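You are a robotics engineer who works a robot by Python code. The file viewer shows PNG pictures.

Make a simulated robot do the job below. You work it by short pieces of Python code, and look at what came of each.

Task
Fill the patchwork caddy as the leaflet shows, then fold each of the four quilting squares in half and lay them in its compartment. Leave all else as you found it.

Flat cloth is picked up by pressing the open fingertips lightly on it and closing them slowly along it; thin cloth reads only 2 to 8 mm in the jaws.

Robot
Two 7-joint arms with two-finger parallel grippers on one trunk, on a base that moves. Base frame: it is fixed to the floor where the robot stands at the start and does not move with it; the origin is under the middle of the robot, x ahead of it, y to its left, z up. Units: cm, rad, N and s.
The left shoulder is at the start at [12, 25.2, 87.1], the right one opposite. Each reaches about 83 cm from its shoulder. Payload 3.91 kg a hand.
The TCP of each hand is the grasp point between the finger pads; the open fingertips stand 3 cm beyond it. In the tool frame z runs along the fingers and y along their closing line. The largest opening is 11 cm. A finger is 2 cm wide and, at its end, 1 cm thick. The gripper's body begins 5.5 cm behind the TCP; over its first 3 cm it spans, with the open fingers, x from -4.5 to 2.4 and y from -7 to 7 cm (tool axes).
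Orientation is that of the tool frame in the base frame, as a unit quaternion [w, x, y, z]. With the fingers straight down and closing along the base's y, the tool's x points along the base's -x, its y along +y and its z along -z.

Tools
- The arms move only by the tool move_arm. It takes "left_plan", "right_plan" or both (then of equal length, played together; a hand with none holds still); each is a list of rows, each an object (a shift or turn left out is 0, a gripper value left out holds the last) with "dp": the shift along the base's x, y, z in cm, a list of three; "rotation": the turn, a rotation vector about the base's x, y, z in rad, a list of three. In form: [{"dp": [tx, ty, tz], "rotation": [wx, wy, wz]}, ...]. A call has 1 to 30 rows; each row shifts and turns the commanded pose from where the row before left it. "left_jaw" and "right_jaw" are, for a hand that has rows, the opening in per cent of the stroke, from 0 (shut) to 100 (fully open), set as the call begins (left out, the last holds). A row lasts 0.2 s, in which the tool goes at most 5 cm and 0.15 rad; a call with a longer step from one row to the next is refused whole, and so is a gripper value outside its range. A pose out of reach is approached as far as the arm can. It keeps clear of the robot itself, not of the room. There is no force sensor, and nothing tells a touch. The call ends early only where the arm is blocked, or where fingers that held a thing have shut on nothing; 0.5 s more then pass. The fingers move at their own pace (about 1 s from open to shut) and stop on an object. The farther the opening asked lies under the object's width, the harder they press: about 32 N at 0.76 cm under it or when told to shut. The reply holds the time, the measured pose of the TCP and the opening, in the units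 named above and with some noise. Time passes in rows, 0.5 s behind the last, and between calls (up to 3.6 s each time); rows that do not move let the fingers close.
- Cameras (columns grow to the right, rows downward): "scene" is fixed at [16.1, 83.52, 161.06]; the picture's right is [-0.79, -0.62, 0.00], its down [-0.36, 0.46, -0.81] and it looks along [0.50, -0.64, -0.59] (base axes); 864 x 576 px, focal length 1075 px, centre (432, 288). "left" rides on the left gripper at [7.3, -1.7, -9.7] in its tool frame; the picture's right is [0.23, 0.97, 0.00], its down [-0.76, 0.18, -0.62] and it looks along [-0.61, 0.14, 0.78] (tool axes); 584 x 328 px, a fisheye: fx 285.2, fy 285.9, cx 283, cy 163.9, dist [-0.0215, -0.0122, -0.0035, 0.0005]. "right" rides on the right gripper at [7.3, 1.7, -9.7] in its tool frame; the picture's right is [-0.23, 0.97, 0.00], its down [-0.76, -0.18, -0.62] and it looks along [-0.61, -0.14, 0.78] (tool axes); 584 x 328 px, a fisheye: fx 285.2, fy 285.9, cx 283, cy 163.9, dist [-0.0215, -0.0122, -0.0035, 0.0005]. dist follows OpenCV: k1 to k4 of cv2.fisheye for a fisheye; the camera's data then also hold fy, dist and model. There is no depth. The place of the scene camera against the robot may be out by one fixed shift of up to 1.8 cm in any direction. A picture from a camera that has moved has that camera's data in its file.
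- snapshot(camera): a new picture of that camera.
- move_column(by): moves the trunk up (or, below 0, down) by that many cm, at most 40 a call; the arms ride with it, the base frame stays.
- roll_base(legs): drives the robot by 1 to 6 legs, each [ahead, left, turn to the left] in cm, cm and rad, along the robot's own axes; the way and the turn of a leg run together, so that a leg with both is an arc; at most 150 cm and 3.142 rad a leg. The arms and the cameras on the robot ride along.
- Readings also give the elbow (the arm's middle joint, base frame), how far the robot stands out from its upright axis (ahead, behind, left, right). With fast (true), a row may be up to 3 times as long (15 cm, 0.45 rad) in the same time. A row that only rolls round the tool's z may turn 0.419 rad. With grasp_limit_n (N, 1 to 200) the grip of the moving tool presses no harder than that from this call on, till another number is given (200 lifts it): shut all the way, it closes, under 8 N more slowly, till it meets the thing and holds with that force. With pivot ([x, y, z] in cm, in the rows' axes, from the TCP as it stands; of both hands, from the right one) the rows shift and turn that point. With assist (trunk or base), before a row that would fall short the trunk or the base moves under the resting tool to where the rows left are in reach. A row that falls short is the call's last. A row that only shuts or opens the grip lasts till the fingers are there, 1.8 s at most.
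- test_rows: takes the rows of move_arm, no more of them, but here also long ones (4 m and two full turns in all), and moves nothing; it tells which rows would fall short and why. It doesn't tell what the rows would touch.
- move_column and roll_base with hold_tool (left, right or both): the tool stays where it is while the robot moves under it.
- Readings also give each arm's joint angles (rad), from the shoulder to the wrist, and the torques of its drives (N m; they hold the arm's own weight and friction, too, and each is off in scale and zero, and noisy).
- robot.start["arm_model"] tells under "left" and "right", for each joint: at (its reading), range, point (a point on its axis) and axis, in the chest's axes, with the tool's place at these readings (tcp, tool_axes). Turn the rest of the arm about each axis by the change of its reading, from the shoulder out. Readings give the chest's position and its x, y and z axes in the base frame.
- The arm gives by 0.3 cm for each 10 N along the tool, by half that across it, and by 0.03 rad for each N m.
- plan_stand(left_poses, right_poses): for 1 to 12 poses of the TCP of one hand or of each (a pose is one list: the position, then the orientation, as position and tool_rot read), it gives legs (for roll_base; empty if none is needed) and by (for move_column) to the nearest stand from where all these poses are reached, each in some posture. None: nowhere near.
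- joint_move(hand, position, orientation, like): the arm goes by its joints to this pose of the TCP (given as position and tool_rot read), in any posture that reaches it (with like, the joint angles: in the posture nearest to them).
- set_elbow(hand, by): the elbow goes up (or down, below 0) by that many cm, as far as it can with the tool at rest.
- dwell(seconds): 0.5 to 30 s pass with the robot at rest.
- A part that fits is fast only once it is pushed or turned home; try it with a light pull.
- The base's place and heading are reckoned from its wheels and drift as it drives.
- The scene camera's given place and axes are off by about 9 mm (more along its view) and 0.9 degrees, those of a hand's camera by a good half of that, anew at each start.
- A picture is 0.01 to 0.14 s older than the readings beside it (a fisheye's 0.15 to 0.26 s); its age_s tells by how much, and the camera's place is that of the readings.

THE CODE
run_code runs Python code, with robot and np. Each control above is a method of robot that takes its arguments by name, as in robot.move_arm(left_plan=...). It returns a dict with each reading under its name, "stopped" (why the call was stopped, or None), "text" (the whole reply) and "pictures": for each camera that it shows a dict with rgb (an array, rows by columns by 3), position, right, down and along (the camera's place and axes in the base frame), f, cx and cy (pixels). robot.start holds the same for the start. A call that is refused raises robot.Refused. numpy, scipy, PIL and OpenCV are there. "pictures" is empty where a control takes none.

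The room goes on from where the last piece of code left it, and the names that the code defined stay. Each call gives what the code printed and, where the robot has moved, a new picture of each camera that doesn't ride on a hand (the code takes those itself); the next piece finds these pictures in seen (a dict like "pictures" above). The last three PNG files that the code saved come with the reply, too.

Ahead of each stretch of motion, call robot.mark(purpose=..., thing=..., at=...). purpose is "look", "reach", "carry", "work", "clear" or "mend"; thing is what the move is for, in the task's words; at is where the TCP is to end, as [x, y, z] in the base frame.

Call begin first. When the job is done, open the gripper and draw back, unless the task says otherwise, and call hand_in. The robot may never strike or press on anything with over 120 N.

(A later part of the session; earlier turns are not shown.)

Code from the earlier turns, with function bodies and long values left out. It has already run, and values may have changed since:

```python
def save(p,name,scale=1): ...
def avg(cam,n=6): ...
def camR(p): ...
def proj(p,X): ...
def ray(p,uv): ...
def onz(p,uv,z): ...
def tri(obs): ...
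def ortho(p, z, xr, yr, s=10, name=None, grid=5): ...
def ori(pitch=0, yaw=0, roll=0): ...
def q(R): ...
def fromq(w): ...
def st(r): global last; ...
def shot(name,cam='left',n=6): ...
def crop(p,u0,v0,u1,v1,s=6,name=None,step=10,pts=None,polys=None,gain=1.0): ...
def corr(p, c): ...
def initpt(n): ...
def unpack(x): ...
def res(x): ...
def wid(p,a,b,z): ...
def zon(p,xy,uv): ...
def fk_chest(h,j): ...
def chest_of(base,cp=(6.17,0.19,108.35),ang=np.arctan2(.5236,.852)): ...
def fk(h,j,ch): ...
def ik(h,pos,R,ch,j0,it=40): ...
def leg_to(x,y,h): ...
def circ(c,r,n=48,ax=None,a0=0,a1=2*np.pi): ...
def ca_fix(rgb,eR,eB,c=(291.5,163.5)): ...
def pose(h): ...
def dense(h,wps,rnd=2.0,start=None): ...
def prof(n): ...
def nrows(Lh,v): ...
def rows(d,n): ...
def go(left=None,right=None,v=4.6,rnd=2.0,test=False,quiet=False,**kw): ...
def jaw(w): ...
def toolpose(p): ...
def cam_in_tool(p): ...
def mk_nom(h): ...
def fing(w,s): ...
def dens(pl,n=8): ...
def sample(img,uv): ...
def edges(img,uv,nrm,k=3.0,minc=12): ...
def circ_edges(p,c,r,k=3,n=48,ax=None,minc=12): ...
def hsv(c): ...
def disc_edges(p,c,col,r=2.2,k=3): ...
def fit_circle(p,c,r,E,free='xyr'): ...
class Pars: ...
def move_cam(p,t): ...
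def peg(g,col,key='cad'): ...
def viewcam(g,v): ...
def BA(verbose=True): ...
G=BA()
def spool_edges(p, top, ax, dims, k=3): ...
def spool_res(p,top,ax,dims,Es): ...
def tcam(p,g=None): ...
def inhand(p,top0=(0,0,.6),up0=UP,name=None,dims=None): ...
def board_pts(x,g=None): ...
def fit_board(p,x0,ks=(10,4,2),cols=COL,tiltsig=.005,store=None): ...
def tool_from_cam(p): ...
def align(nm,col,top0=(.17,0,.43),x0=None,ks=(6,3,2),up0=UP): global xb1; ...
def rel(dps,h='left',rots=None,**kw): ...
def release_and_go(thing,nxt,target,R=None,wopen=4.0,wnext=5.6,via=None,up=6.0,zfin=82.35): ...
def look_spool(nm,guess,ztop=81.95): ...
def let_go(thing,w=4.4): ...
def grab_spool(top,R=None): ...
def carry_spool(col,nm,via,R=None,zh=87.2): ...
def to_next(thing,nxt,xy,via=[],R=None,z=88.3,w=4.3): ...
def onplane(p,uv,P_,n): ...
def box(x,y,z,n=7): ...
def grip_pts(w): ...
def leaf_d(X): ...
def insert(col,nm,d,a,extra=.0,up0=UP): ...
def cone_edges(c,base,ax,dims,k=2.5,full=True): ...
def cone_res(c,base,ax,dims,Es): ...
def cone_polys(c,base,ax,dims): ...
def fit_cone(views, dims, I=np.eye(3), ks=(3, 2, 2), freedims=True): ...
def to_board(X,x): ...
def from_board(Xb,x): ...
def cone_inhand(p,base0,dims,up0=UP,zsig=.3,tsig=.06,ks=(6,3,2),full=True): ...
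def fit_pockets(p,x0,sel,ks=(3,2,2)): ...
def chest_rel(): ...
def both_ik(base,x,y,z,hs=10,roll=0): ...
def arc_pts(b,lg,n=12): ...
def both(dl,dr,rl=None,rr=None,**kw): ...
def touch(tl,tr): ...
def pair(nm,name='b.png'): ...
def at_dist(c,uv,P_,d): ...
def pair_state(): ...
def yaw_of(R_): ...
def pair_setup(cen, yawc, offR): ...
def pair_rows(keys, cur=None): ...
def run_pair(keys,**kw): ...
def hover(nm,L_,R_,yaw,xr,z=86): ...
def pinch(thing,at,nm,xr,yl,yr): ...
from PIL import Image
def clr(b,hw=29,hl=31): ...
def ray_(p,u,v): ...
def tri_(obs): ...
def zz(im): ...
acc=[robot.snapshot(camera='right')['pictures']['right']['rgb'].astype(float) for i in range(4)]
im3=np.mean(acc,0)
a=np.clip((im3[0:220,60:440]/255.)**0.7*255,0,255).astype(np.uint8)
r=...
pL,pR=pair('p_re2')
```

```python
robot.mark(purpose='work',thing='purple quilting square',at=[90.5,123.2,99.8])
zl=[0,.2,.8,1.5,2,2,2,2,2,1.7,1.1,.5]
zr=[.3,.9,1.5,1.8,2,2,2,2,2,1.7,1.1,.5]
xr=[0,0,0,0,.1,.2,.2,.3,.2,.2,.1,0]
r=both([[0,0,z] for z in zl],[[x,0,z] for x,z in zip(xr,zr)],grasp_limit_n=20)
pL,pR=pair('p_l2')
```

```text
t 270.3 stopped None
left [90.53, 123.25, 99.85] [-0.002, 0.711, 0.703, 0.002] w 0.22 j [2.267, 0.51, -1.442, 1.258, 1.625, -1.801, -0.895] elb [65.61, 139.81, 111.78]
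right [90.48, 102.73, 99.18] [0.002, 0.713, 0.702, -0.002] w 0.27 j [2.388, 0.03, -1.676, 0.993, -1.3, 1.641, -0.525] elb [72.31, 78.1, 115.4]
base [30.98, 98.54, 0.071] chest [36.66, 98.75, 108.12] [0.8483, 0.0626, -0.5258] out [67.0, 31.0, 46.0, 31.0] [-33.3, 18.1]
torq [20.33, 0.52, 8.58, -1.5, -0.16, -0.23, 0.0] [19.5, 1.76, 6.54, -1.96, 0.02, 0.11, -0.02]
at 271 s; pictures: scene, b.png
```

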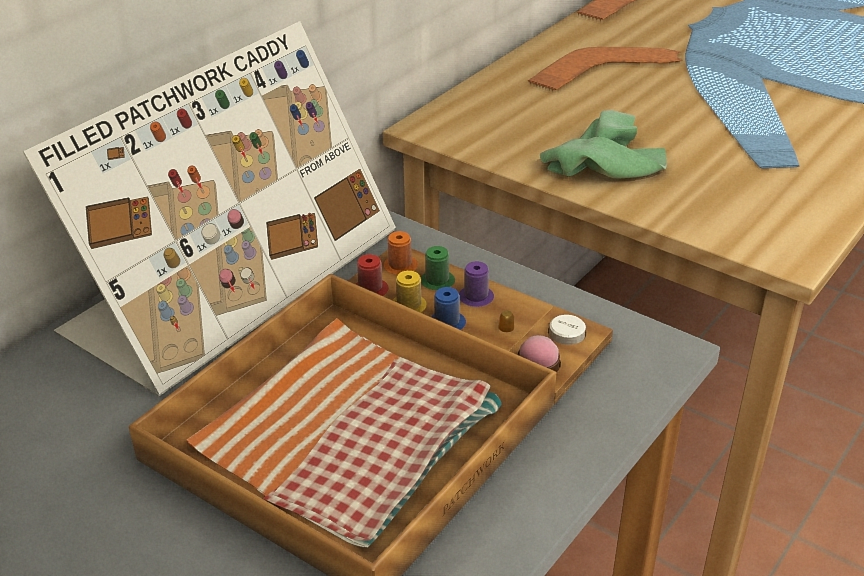

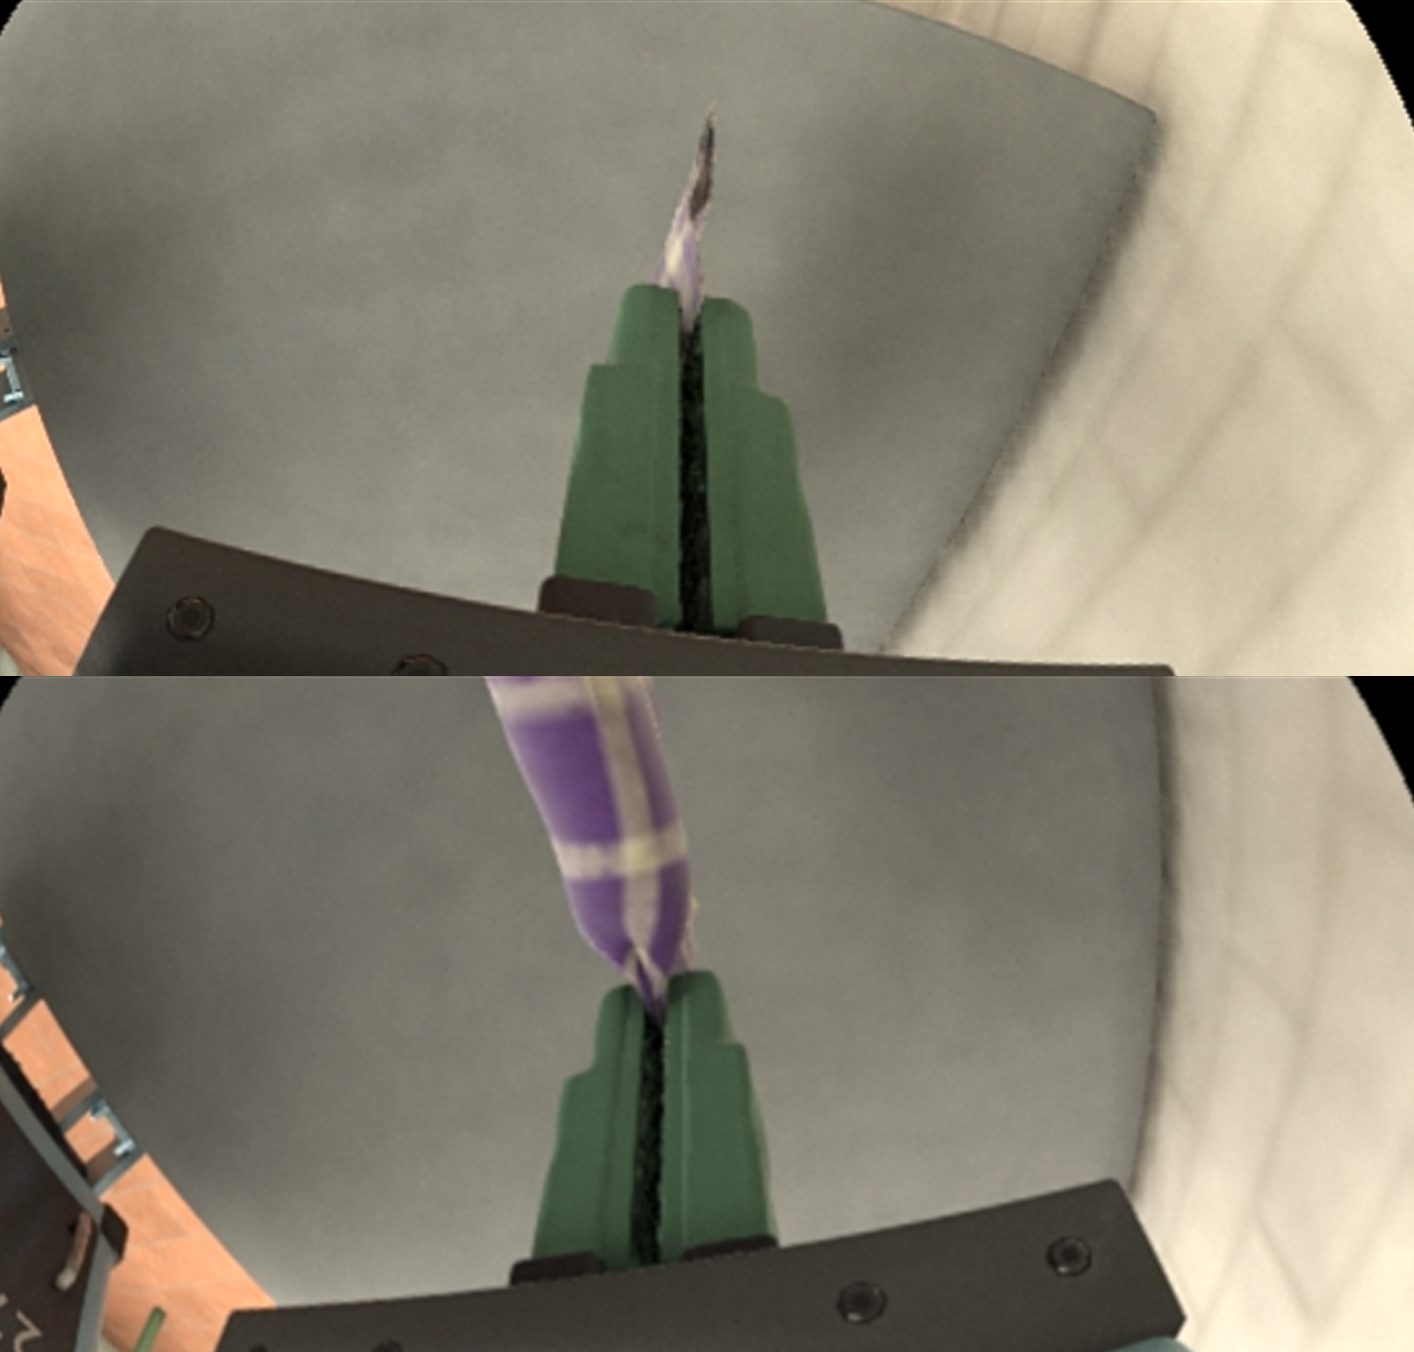

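```python
robot.mark(purpose='carry',thing='purple quilting square',at=[64.5,35.5,100.3])
fn=pair_setup((67.8,102.0),6.9,np.array([.7,.2,0]))
r=run_pair([(fn(0,18.8,0),11,True)])
r=robot.roll_base(legs=[leg_to(28,25,0)]); st(r)
pL,pR=pair('p_car')
ortho(corr(pL,G['left']),82.4,(52,96),(0,46),18,name='a.png',grid=2.5)
ortho(corr(pR,G['right']),82.4,(52,96),(0,46),18,name='c.png',grid=2.5)
```

```text
half spacing 10.383743937374357 line yaw -2.0702670314010305
11 every row is in reach
t 273.2 stopped None
left [66.52, 112.39, 100.1] [0.002, 0.665, 0.747, -0.001] w 0.22 j [2.328, 0.607, -1.367, 2.204, 1.897, -1.721, 0.113] elb [63.51, 142.6, 113.51]
right [69.82, 91.85, 100.06] [-0.001, 0.663, 0.748, 0.002] w 0.27 j [2.531, 0.552, -1.606, 2.117, -1.185, 1.541, -0.063] elb [68.8, 60.91, 118.72]
base [30.98, 98.55, 0.071] chest [36.69, 98.76, 108.09] [0.848, 0.0626, -0.5263] out [44.0, 31.0, 49.0, 47.0] [-33.3, 18.1]
t 280.7 stopped None
left [64.37, 35.83, 100.13] [0.002, 0.696, 0.718, 0.0] w 0.22 j [2.328, 0.607, -1.367, 2.204, 1.895, -1.721, 0.112] elb [63.89, 66.2, 113.48]
right [65.87, 15.11, 100.07] [-0.001, 0.695, 0.719, 0.002] w 0.27 j [2.531, 0.552, -1.606, 2.117, -1.185, 1.541, -0.065] elb [62.19, -15.59, 118.69]
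base [27.64, 25.01, -0.009] chest [33.44, 24.83, 108.09] [0.8503, -0.0104, -0.5262] out [44.0, 31.0, 49.0, 46.0] [-33.4, 18.1]
at 281 s; pictures: scene, b.png, a.png, c.png
```

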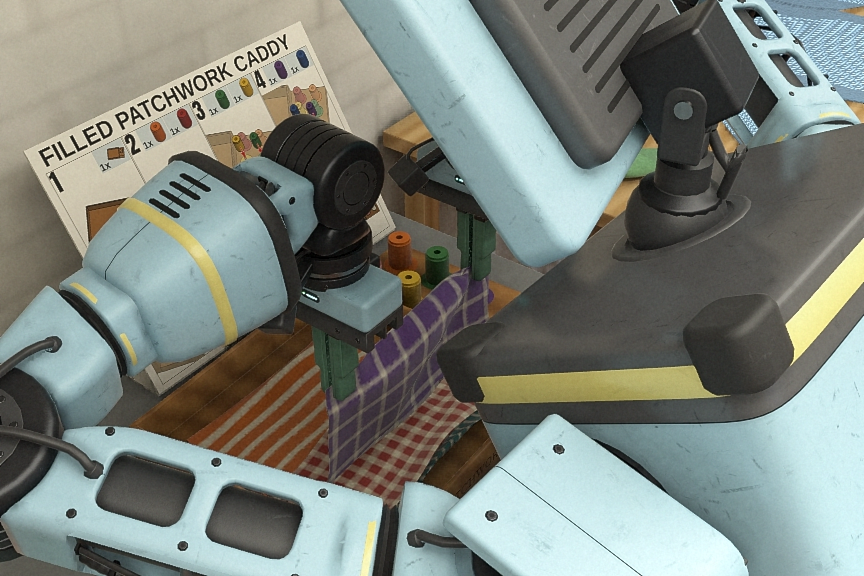

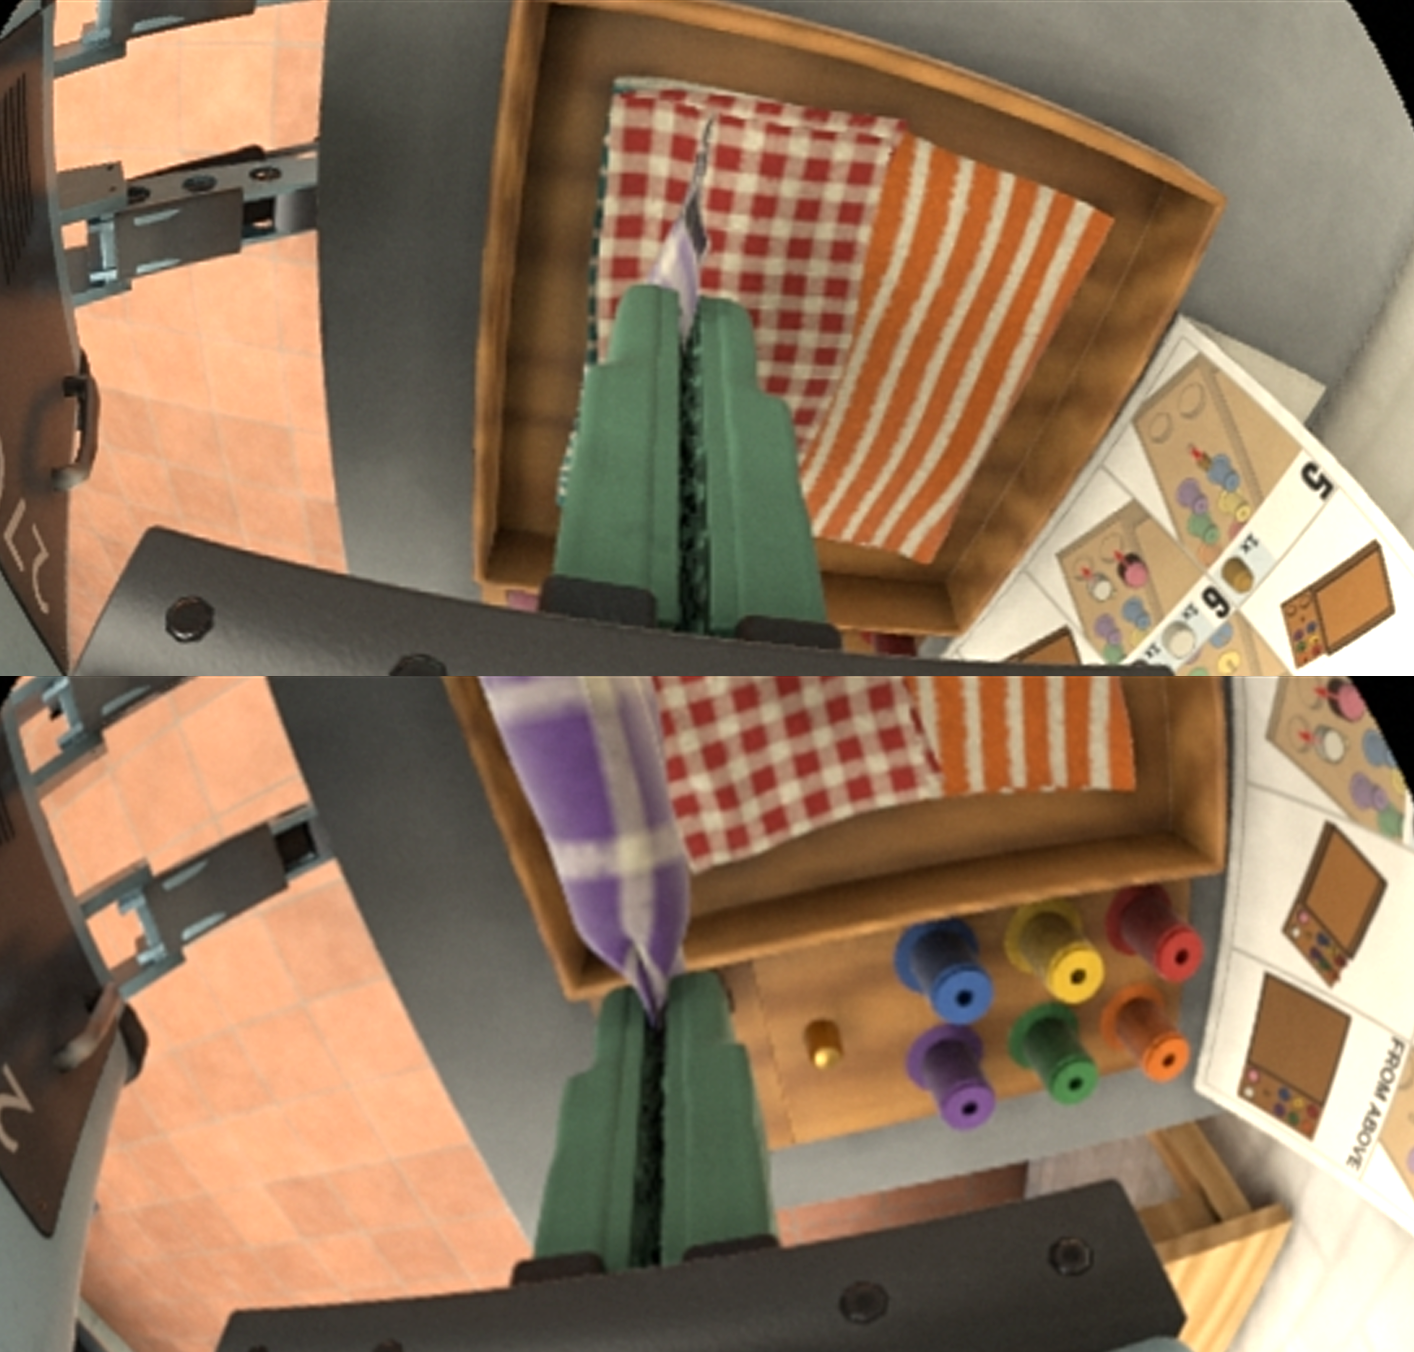

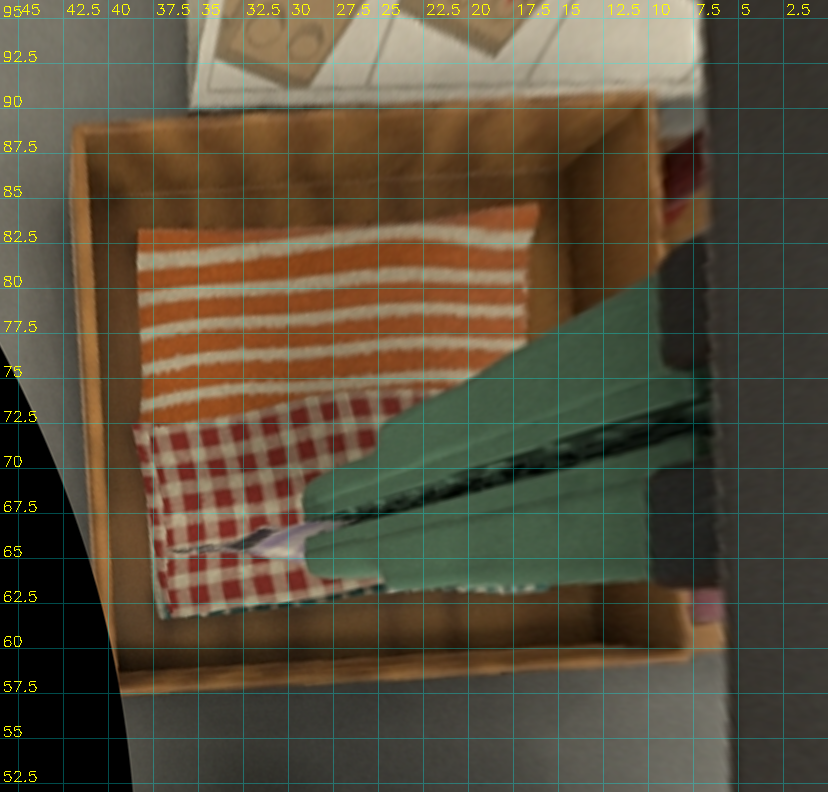

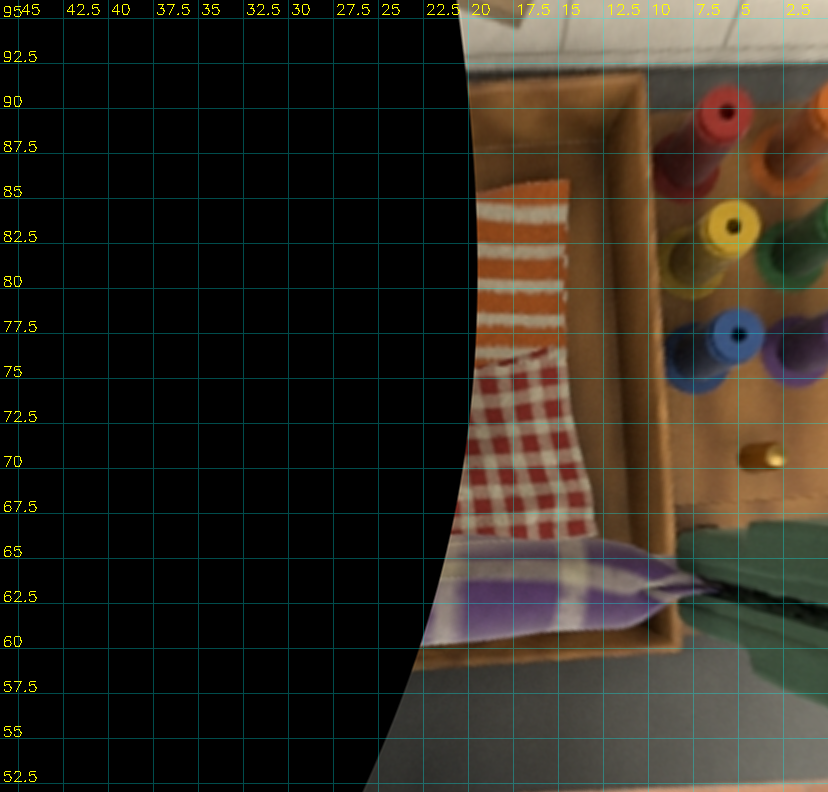

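```python
fn=pair_setup((74.25,24.85),3.2,np.array([.75,.3,0]))
def fn2(u,h,roll,du=0,dh=0,v=0):
    return {'left':fn(u,h,roll,v)['left'],'right':fn(u+du,h+dh,roll,v)['right']}
robot.mark(purpose='carry',thing='purple quilting square',at=[85.4,35.9,82.7])
r=run_pair([(fn2(-8.5,14.5,3,0,-0.8),3,False),(fn2(-6.5,10.4,7,0,-1.4),3,False),(fn2(-3,9.8,8,0,-1.4),3,False),(fn2(1,9.0,10,0,-1.4),3,False),(fn2(3.2,7.9,12,-0.1,-1.3),3,False)])
pL,pR=pair('p_mid')
```

```text
half spacing 10.506037695581451 line yaw 2.033011202771476
15 every row is in reach
t 284.3 stopped None
left [77.49, 35.45, 89.19] [-0.072, 0.684, 0.722, -0.075] w 0.22 j [2.093, 0.489, -1.504, 1.637, 1.742, -1.698, -0.339] elb [66.39, 62.5, 106.21]
right [79.32, 14.76, 87.87] [-0.073, 0.683, 0.723, -0.074] w 0.27 j [2.229, 0.393, -1.737, 1.51, -1.286, 1.555, -0.548] elb [66.5, -10.81, 109.81]
base [27.64, 24.99, -0.009] chest [33.45, 24.76, 108.06] [0.8501, -0.0102, -0.5265] out [61.0, 31.0, 45.0, 43.0] [-33.4, 18.1]
at 284 s; pictures: scene, b.png
```

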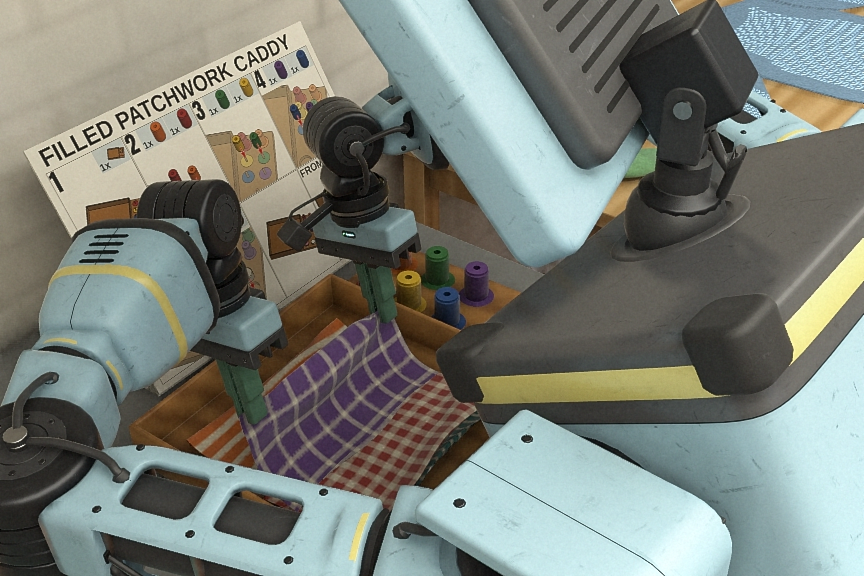

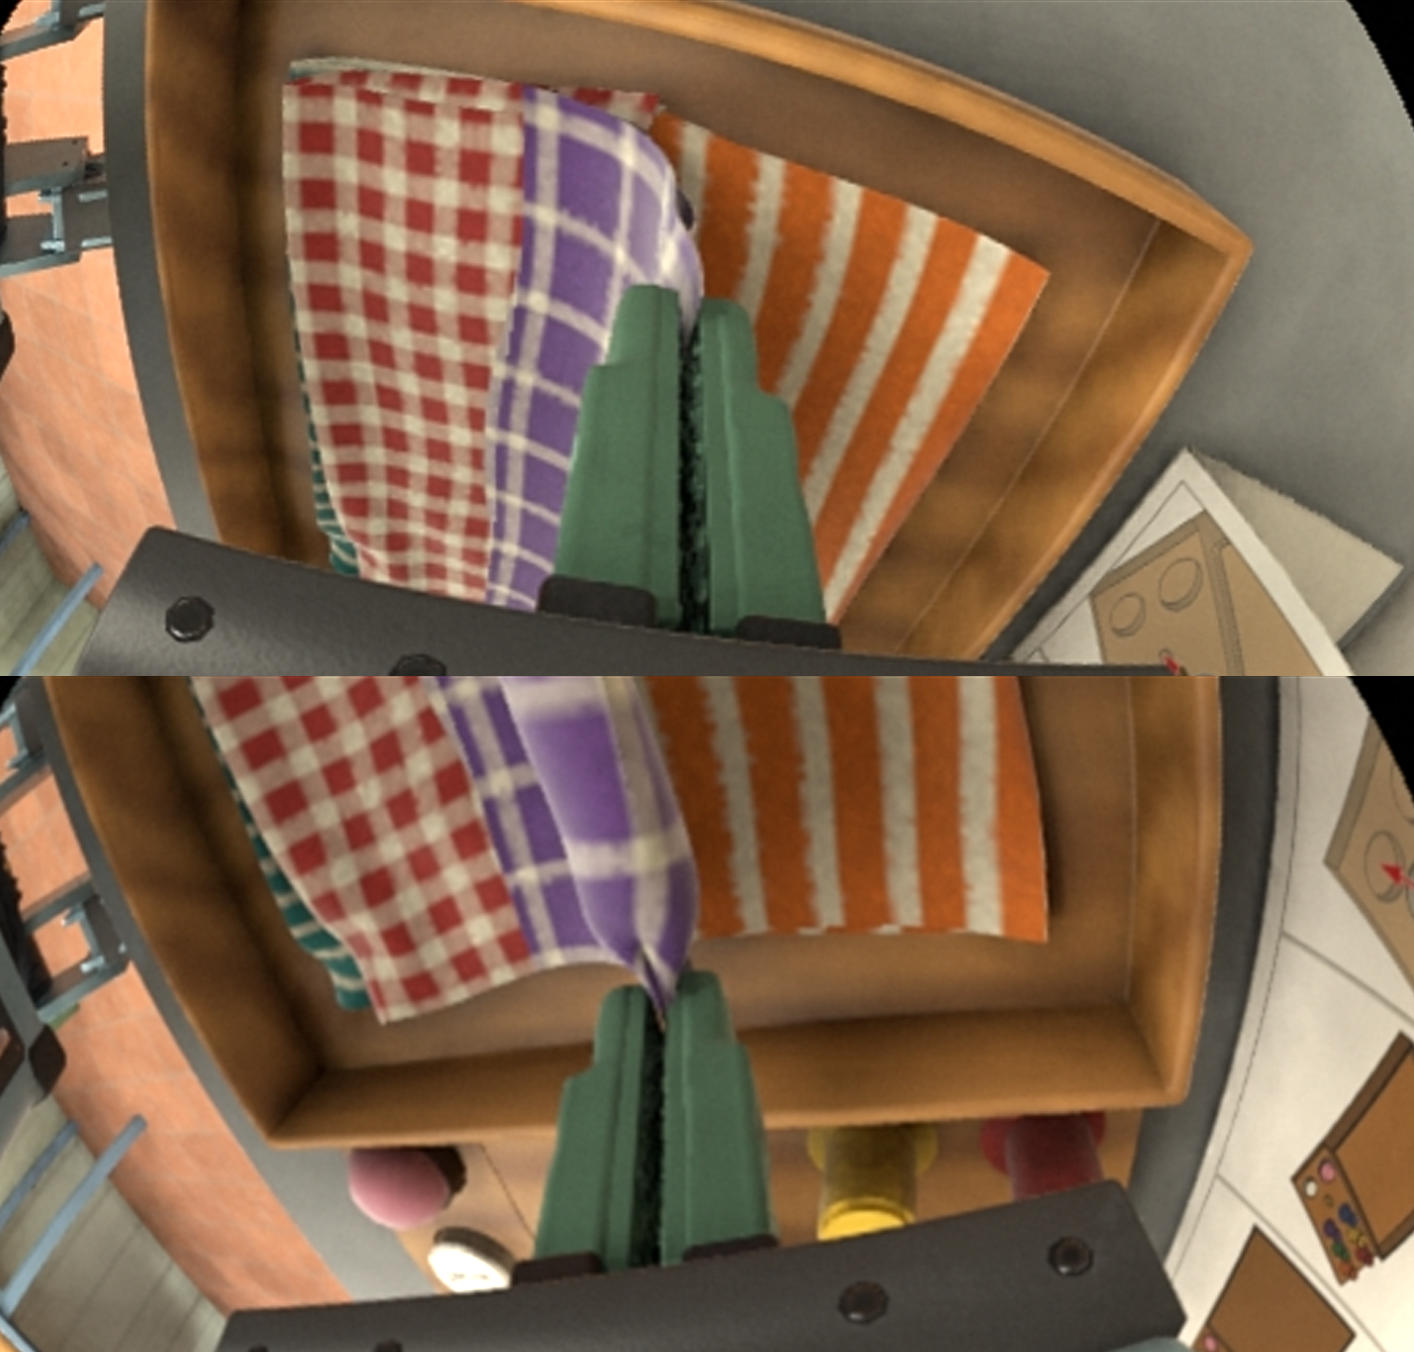

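```python
r=run_pair([(fn2(7.0,5.5,16,-0.5,-0.9),4,False),(fn2(9.4,3.0,20,-0.9,-0.4),3,False),(fn2(10.6,1.5,23,-1.1,0),3,False)])
pL,pR=pair('p_down')
```

```text
10 every row is in reach
t 286.8 stopped None
left [85.4, 36.06, 82.67] [-0.135, 0.672, 0.714, -0.145] w 0.22 j [2.0, 0.253, -1.555, 0.981, 1.768, -1.766, -0.75] elb [68.2, 54.99, 102.89]
right [86.2, 15.32, 82.68] [-0.135, 0.674, 0.712, -0.147] w 0.27 j [2.089, 0.091, -1.778, 0.791, -1.218, 1.726, -0.948] elb [68.19, -0.9, 105.09]
base [27.64, 25.0, -0.009] chest [33.42, 24.79, 108.03] [0.8501, -0.0103, -0.5265] out [72.0, 31.0, 38.0, 33.0] [-33.4, 18.1]
at 287 s; pictures: scene, b.png
```

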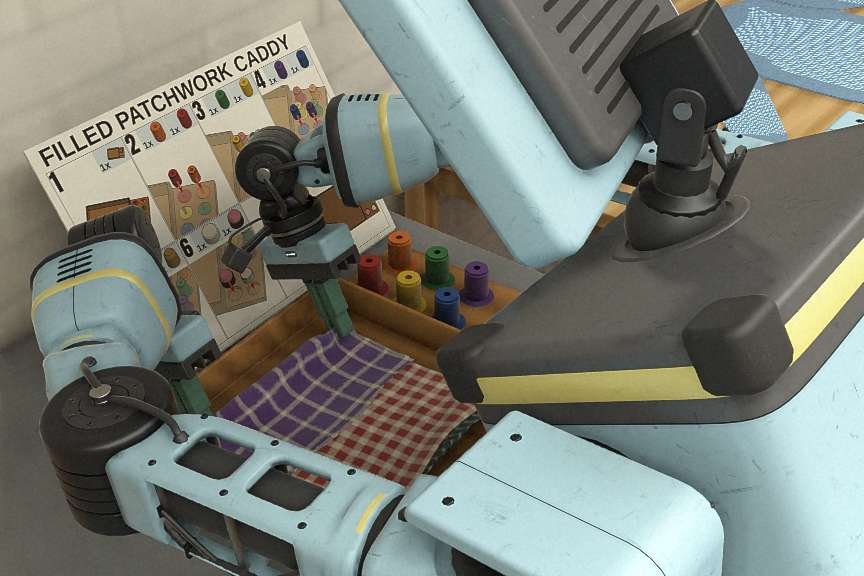

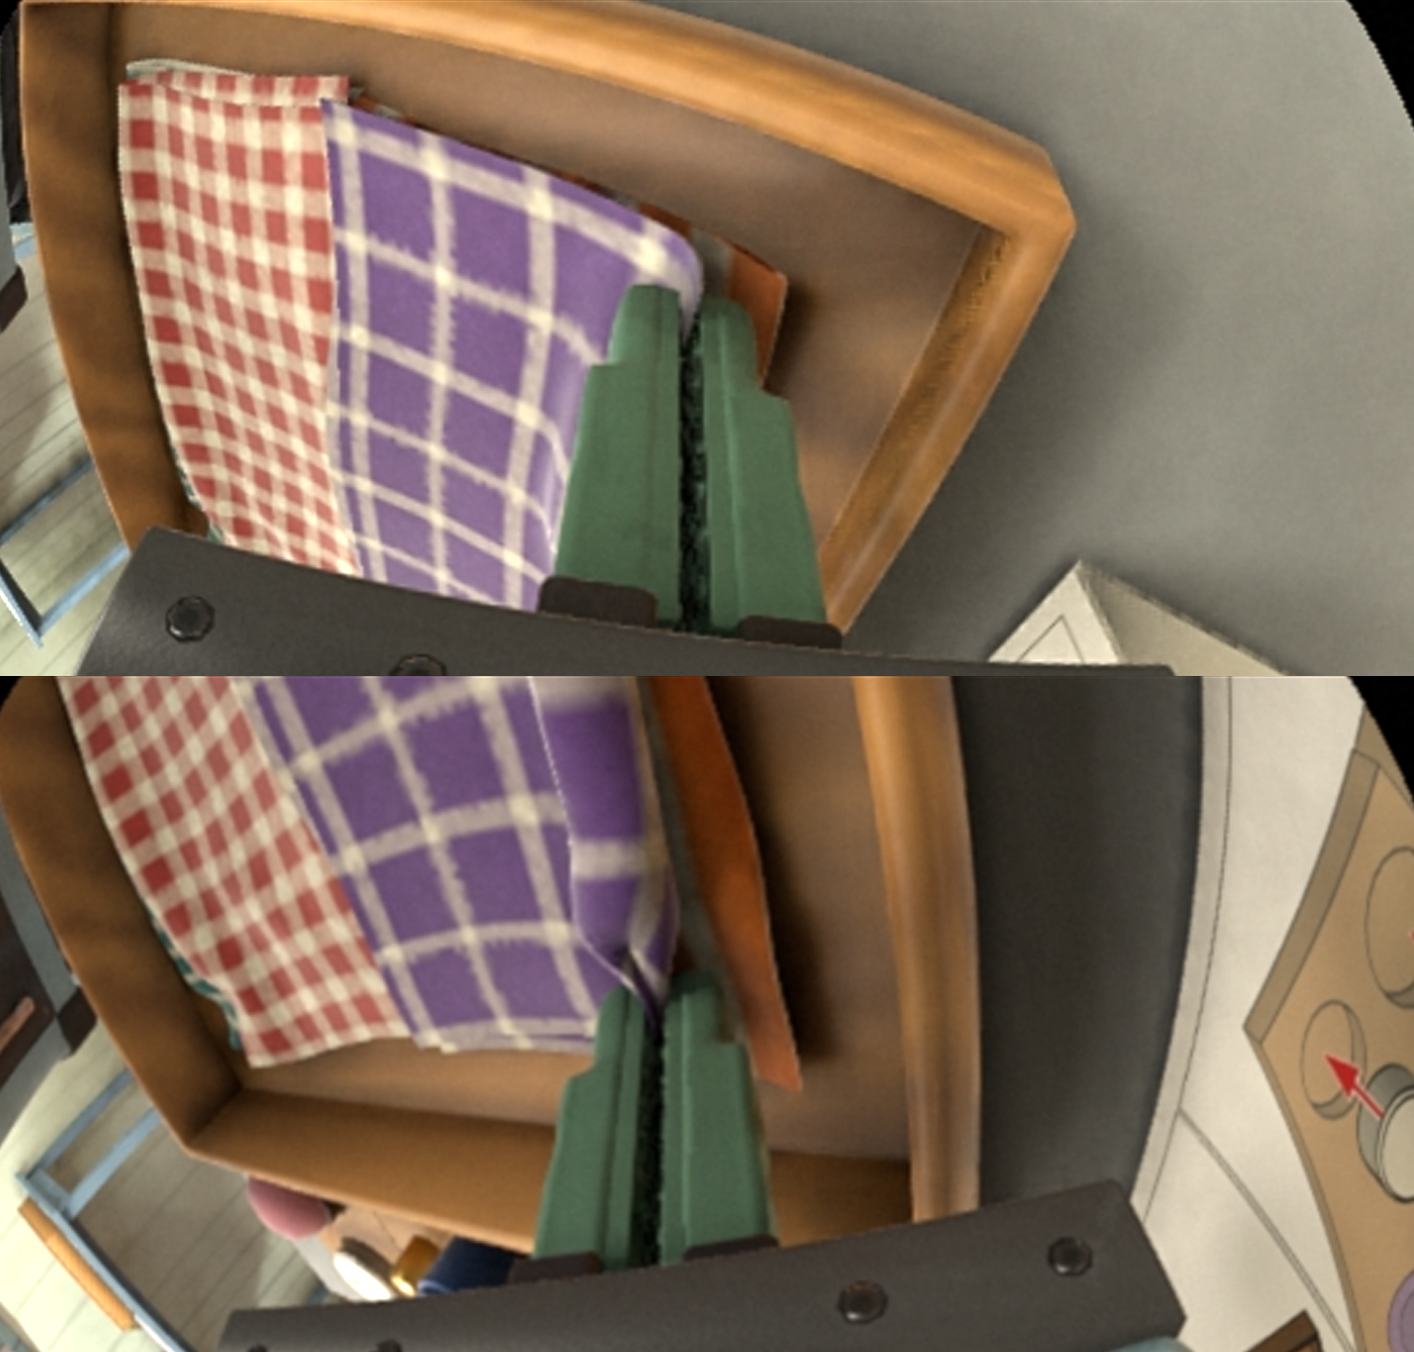

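```python
robot.mark(purpose='clear',thing='purple quilting square',at=[70,35.1,97.4])
z=[[0,0,0]]*2
r=both(z,z,left_jaw=jaw(1.9),right_jaw=jaw(2.0))
r=run_pair([(fn2(11.3,3.3,19,-0.2,-0.3),2,False),(fn2(11.6,5.0,15,0.2,-0.2),1,False),(fn2(10.5,8.2,10),2,False),(fn2(5,12.5,4),3,False),(fn2(-3,16,0),4,False)])
pL,pR=pair('p_done')
ortho(corr(pL,G['left']),79.3,(56,92),(6,42),24,name='a.png',grid=2)
ortho(corr(pR,G['right']),79.3,(60,92),(6,24),30,name='c.png',grid=1)
```

```text
t 287.5 stopped None
left [85.39, 36.05, 82.66] [-0.136, 0.672, 0.714, -0.145] w 1.92 j [2.0, 0.255, -1.553, 0.983, 1.768, -1.766, -0.75] elb [68.2, 54.99, 102.89]
right [86.21, 15.3, 82.67] [-0.135, 0.674, 0.712, -0.147] w 1.97 j [2.089, 0.091, -1.778, 0.792, -1.218, 1.726, -0.946] elb [68.22, -1.0, 105.12]
base [27.64, 25.0, -0.009] chest [33.44, 24.78, 108.03] [0.85, -0.0103, -0.5267] out [72.0, 31.0, 38.0, 33.0] [-33.4, 18.1]
torq [21.46, 1.36, 7.66, -0.5, 0.17, -0.4, 0.03] [20.98, 0.57, 5.81, -0.8, 0.29, 0.41, -0.01]
12 every row is in reach
t 290.4 stopped None
left [70.69, 35.22, 97.4] [-0.001, 0.688, 0.726, 0.0] w 1.92 j [2.279, 0.572, -1.45, 2.012, 1.777, -1.7, -0.045] elb [64.81, 65.1, 111.88]
right [72.62, 14.5, 97.33] [0.0, 0.687, 0.727, 0.002] w 1.97 j [2.468, 0.529, -1.689, 1.923, -1.276, 1.52, -0.269] elb [63.2, -15.01, 116.92]
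base [27.64, 25.0, -0.009] chest [33.43, 24.77, 108.07] [0.8502, -0.0102, -0.5264] out [51.0, 31.0, 47.0, 46.0] [-33.4, 18.1]
at 290 s; pictures: scene, b.png, a.png, c.png
```

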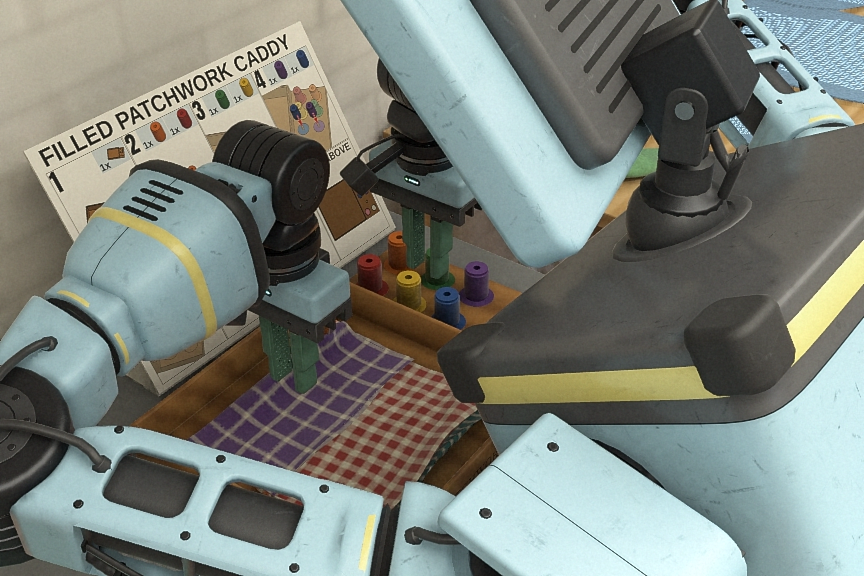

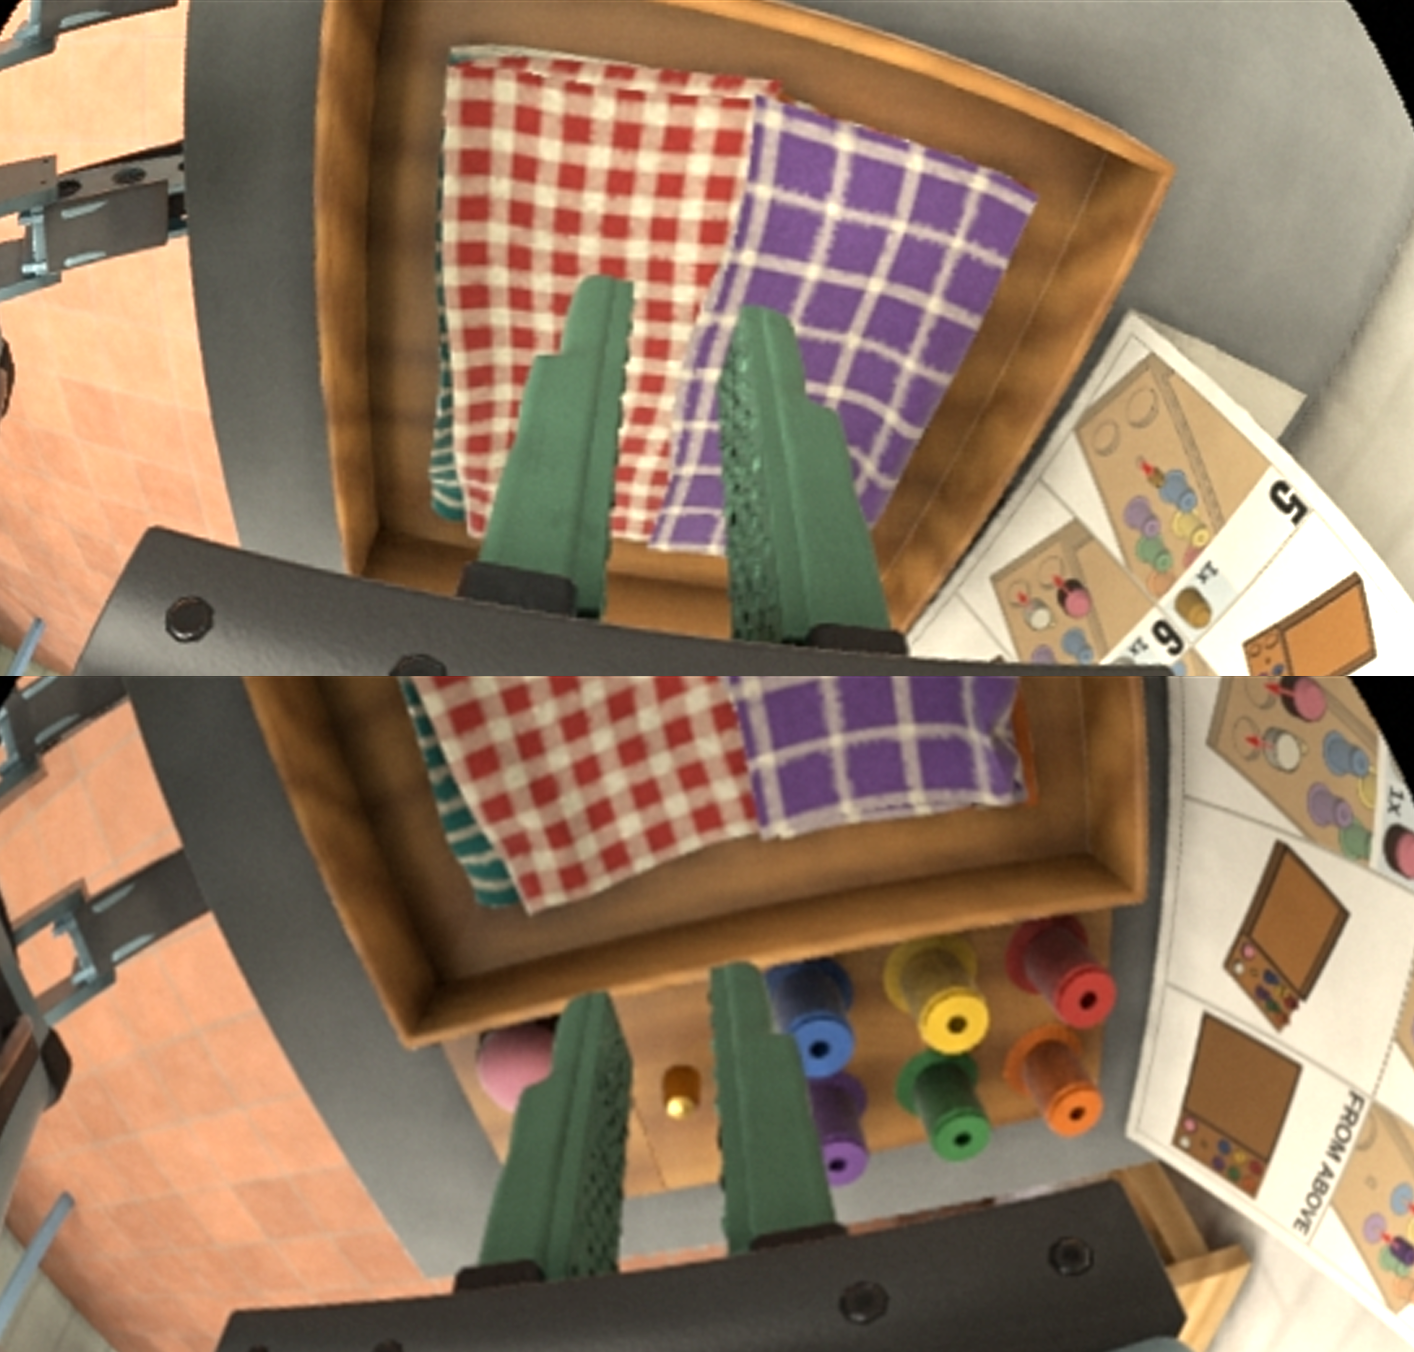

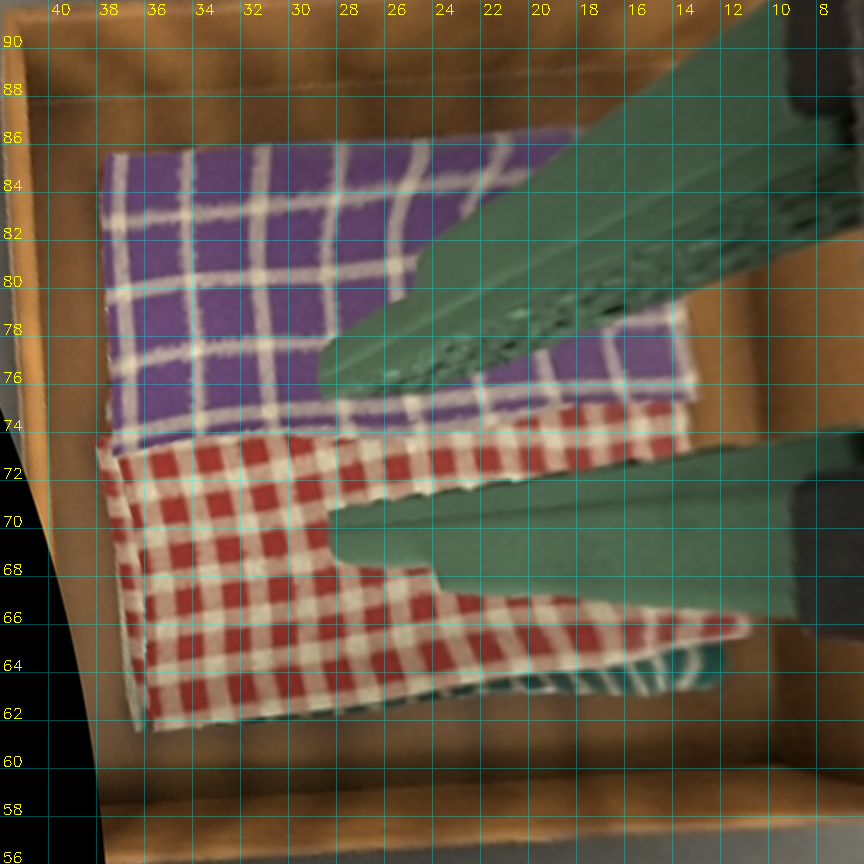

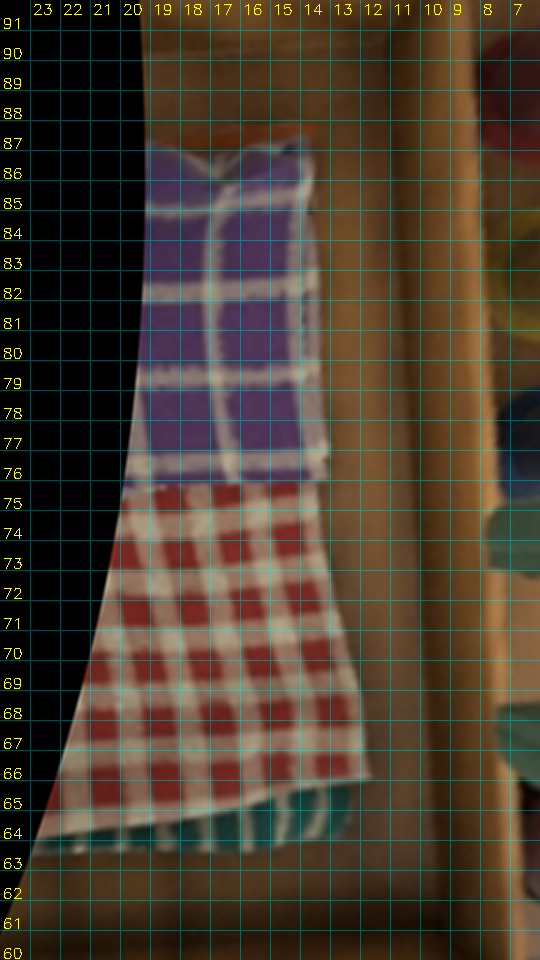

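```python
robot.mark(purpose='clear',thing='patchwork caddy',at=[61.7,35.2,104.4])
n=6
s=(1-np.cos(np.linspace(0,np.pi,n+1)))/2
d=[(np.array([-9,0,7.])*(s[i+1]-s[i])).tolist() for i in range(n)]
print(robot.test_rows(left_plan=[{'dp':x} for x in d],right_plan=[{'dp':x} for x in d])['text'][:200])
r=both(d,d,left_jaw=100,right_jaw=100)
pL,pR=pair('final')
acc=[robot.snapshot(camera='left')['pictures']['left'] for i in range(4)]
pa=dict(acc[0]); pa['rgb']=np.mean([a['rgb'] for a in acc],0).astype(np.uint8)
ortho(corr(pa,G['left']),79.3,(56,92),(6,42),26,name='a.png',grid=4)
sc=np.mean([robot.snapshot(camera='scene')['pictures']['scene']['rgb'] for i in range(4)],0).astype(np.uint8)
Image.fromarray(sc[220:520,160:560]).resize((1200,900),Image.LANCZOS).save('c.png')
```

```text
every row is in reach
t 292.0 stopped None
left [61.73, 35.18, 104.35] [0.0, 0.688, 0.726, 0.001] w 10.96 j [2.433, 0.574, -1.314, 2.206, 2.039, -1.745, 0.202] elb [63.5, 65.29, 116.7]
right [63.61, 14.53, 104.38] [-0.001, 0.687, 0.727, 0.002] w 11.0 j [2.628, 0.571, -1.553, 2.133, -1.059, 1.585, -0.068] elb [60.61, -16.2, 121.38]
base [27.64, 24.99, -0.009] chest [33.44, 24.77, 108.1] [0.8504, -0.0103, -0.5261] out [43.0, 31.0, 48.0, 47.0] [-33.4, 18.1]
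torq [12.65, 0.08, 7.57, -4.43, 0.01, -0.21, -0.01] [12.33, 0.38, 6.9, -3.68, 0.04, 0.09, -0.06]
at 292 s; pictures: scene, b.png, a.png, c.png
```

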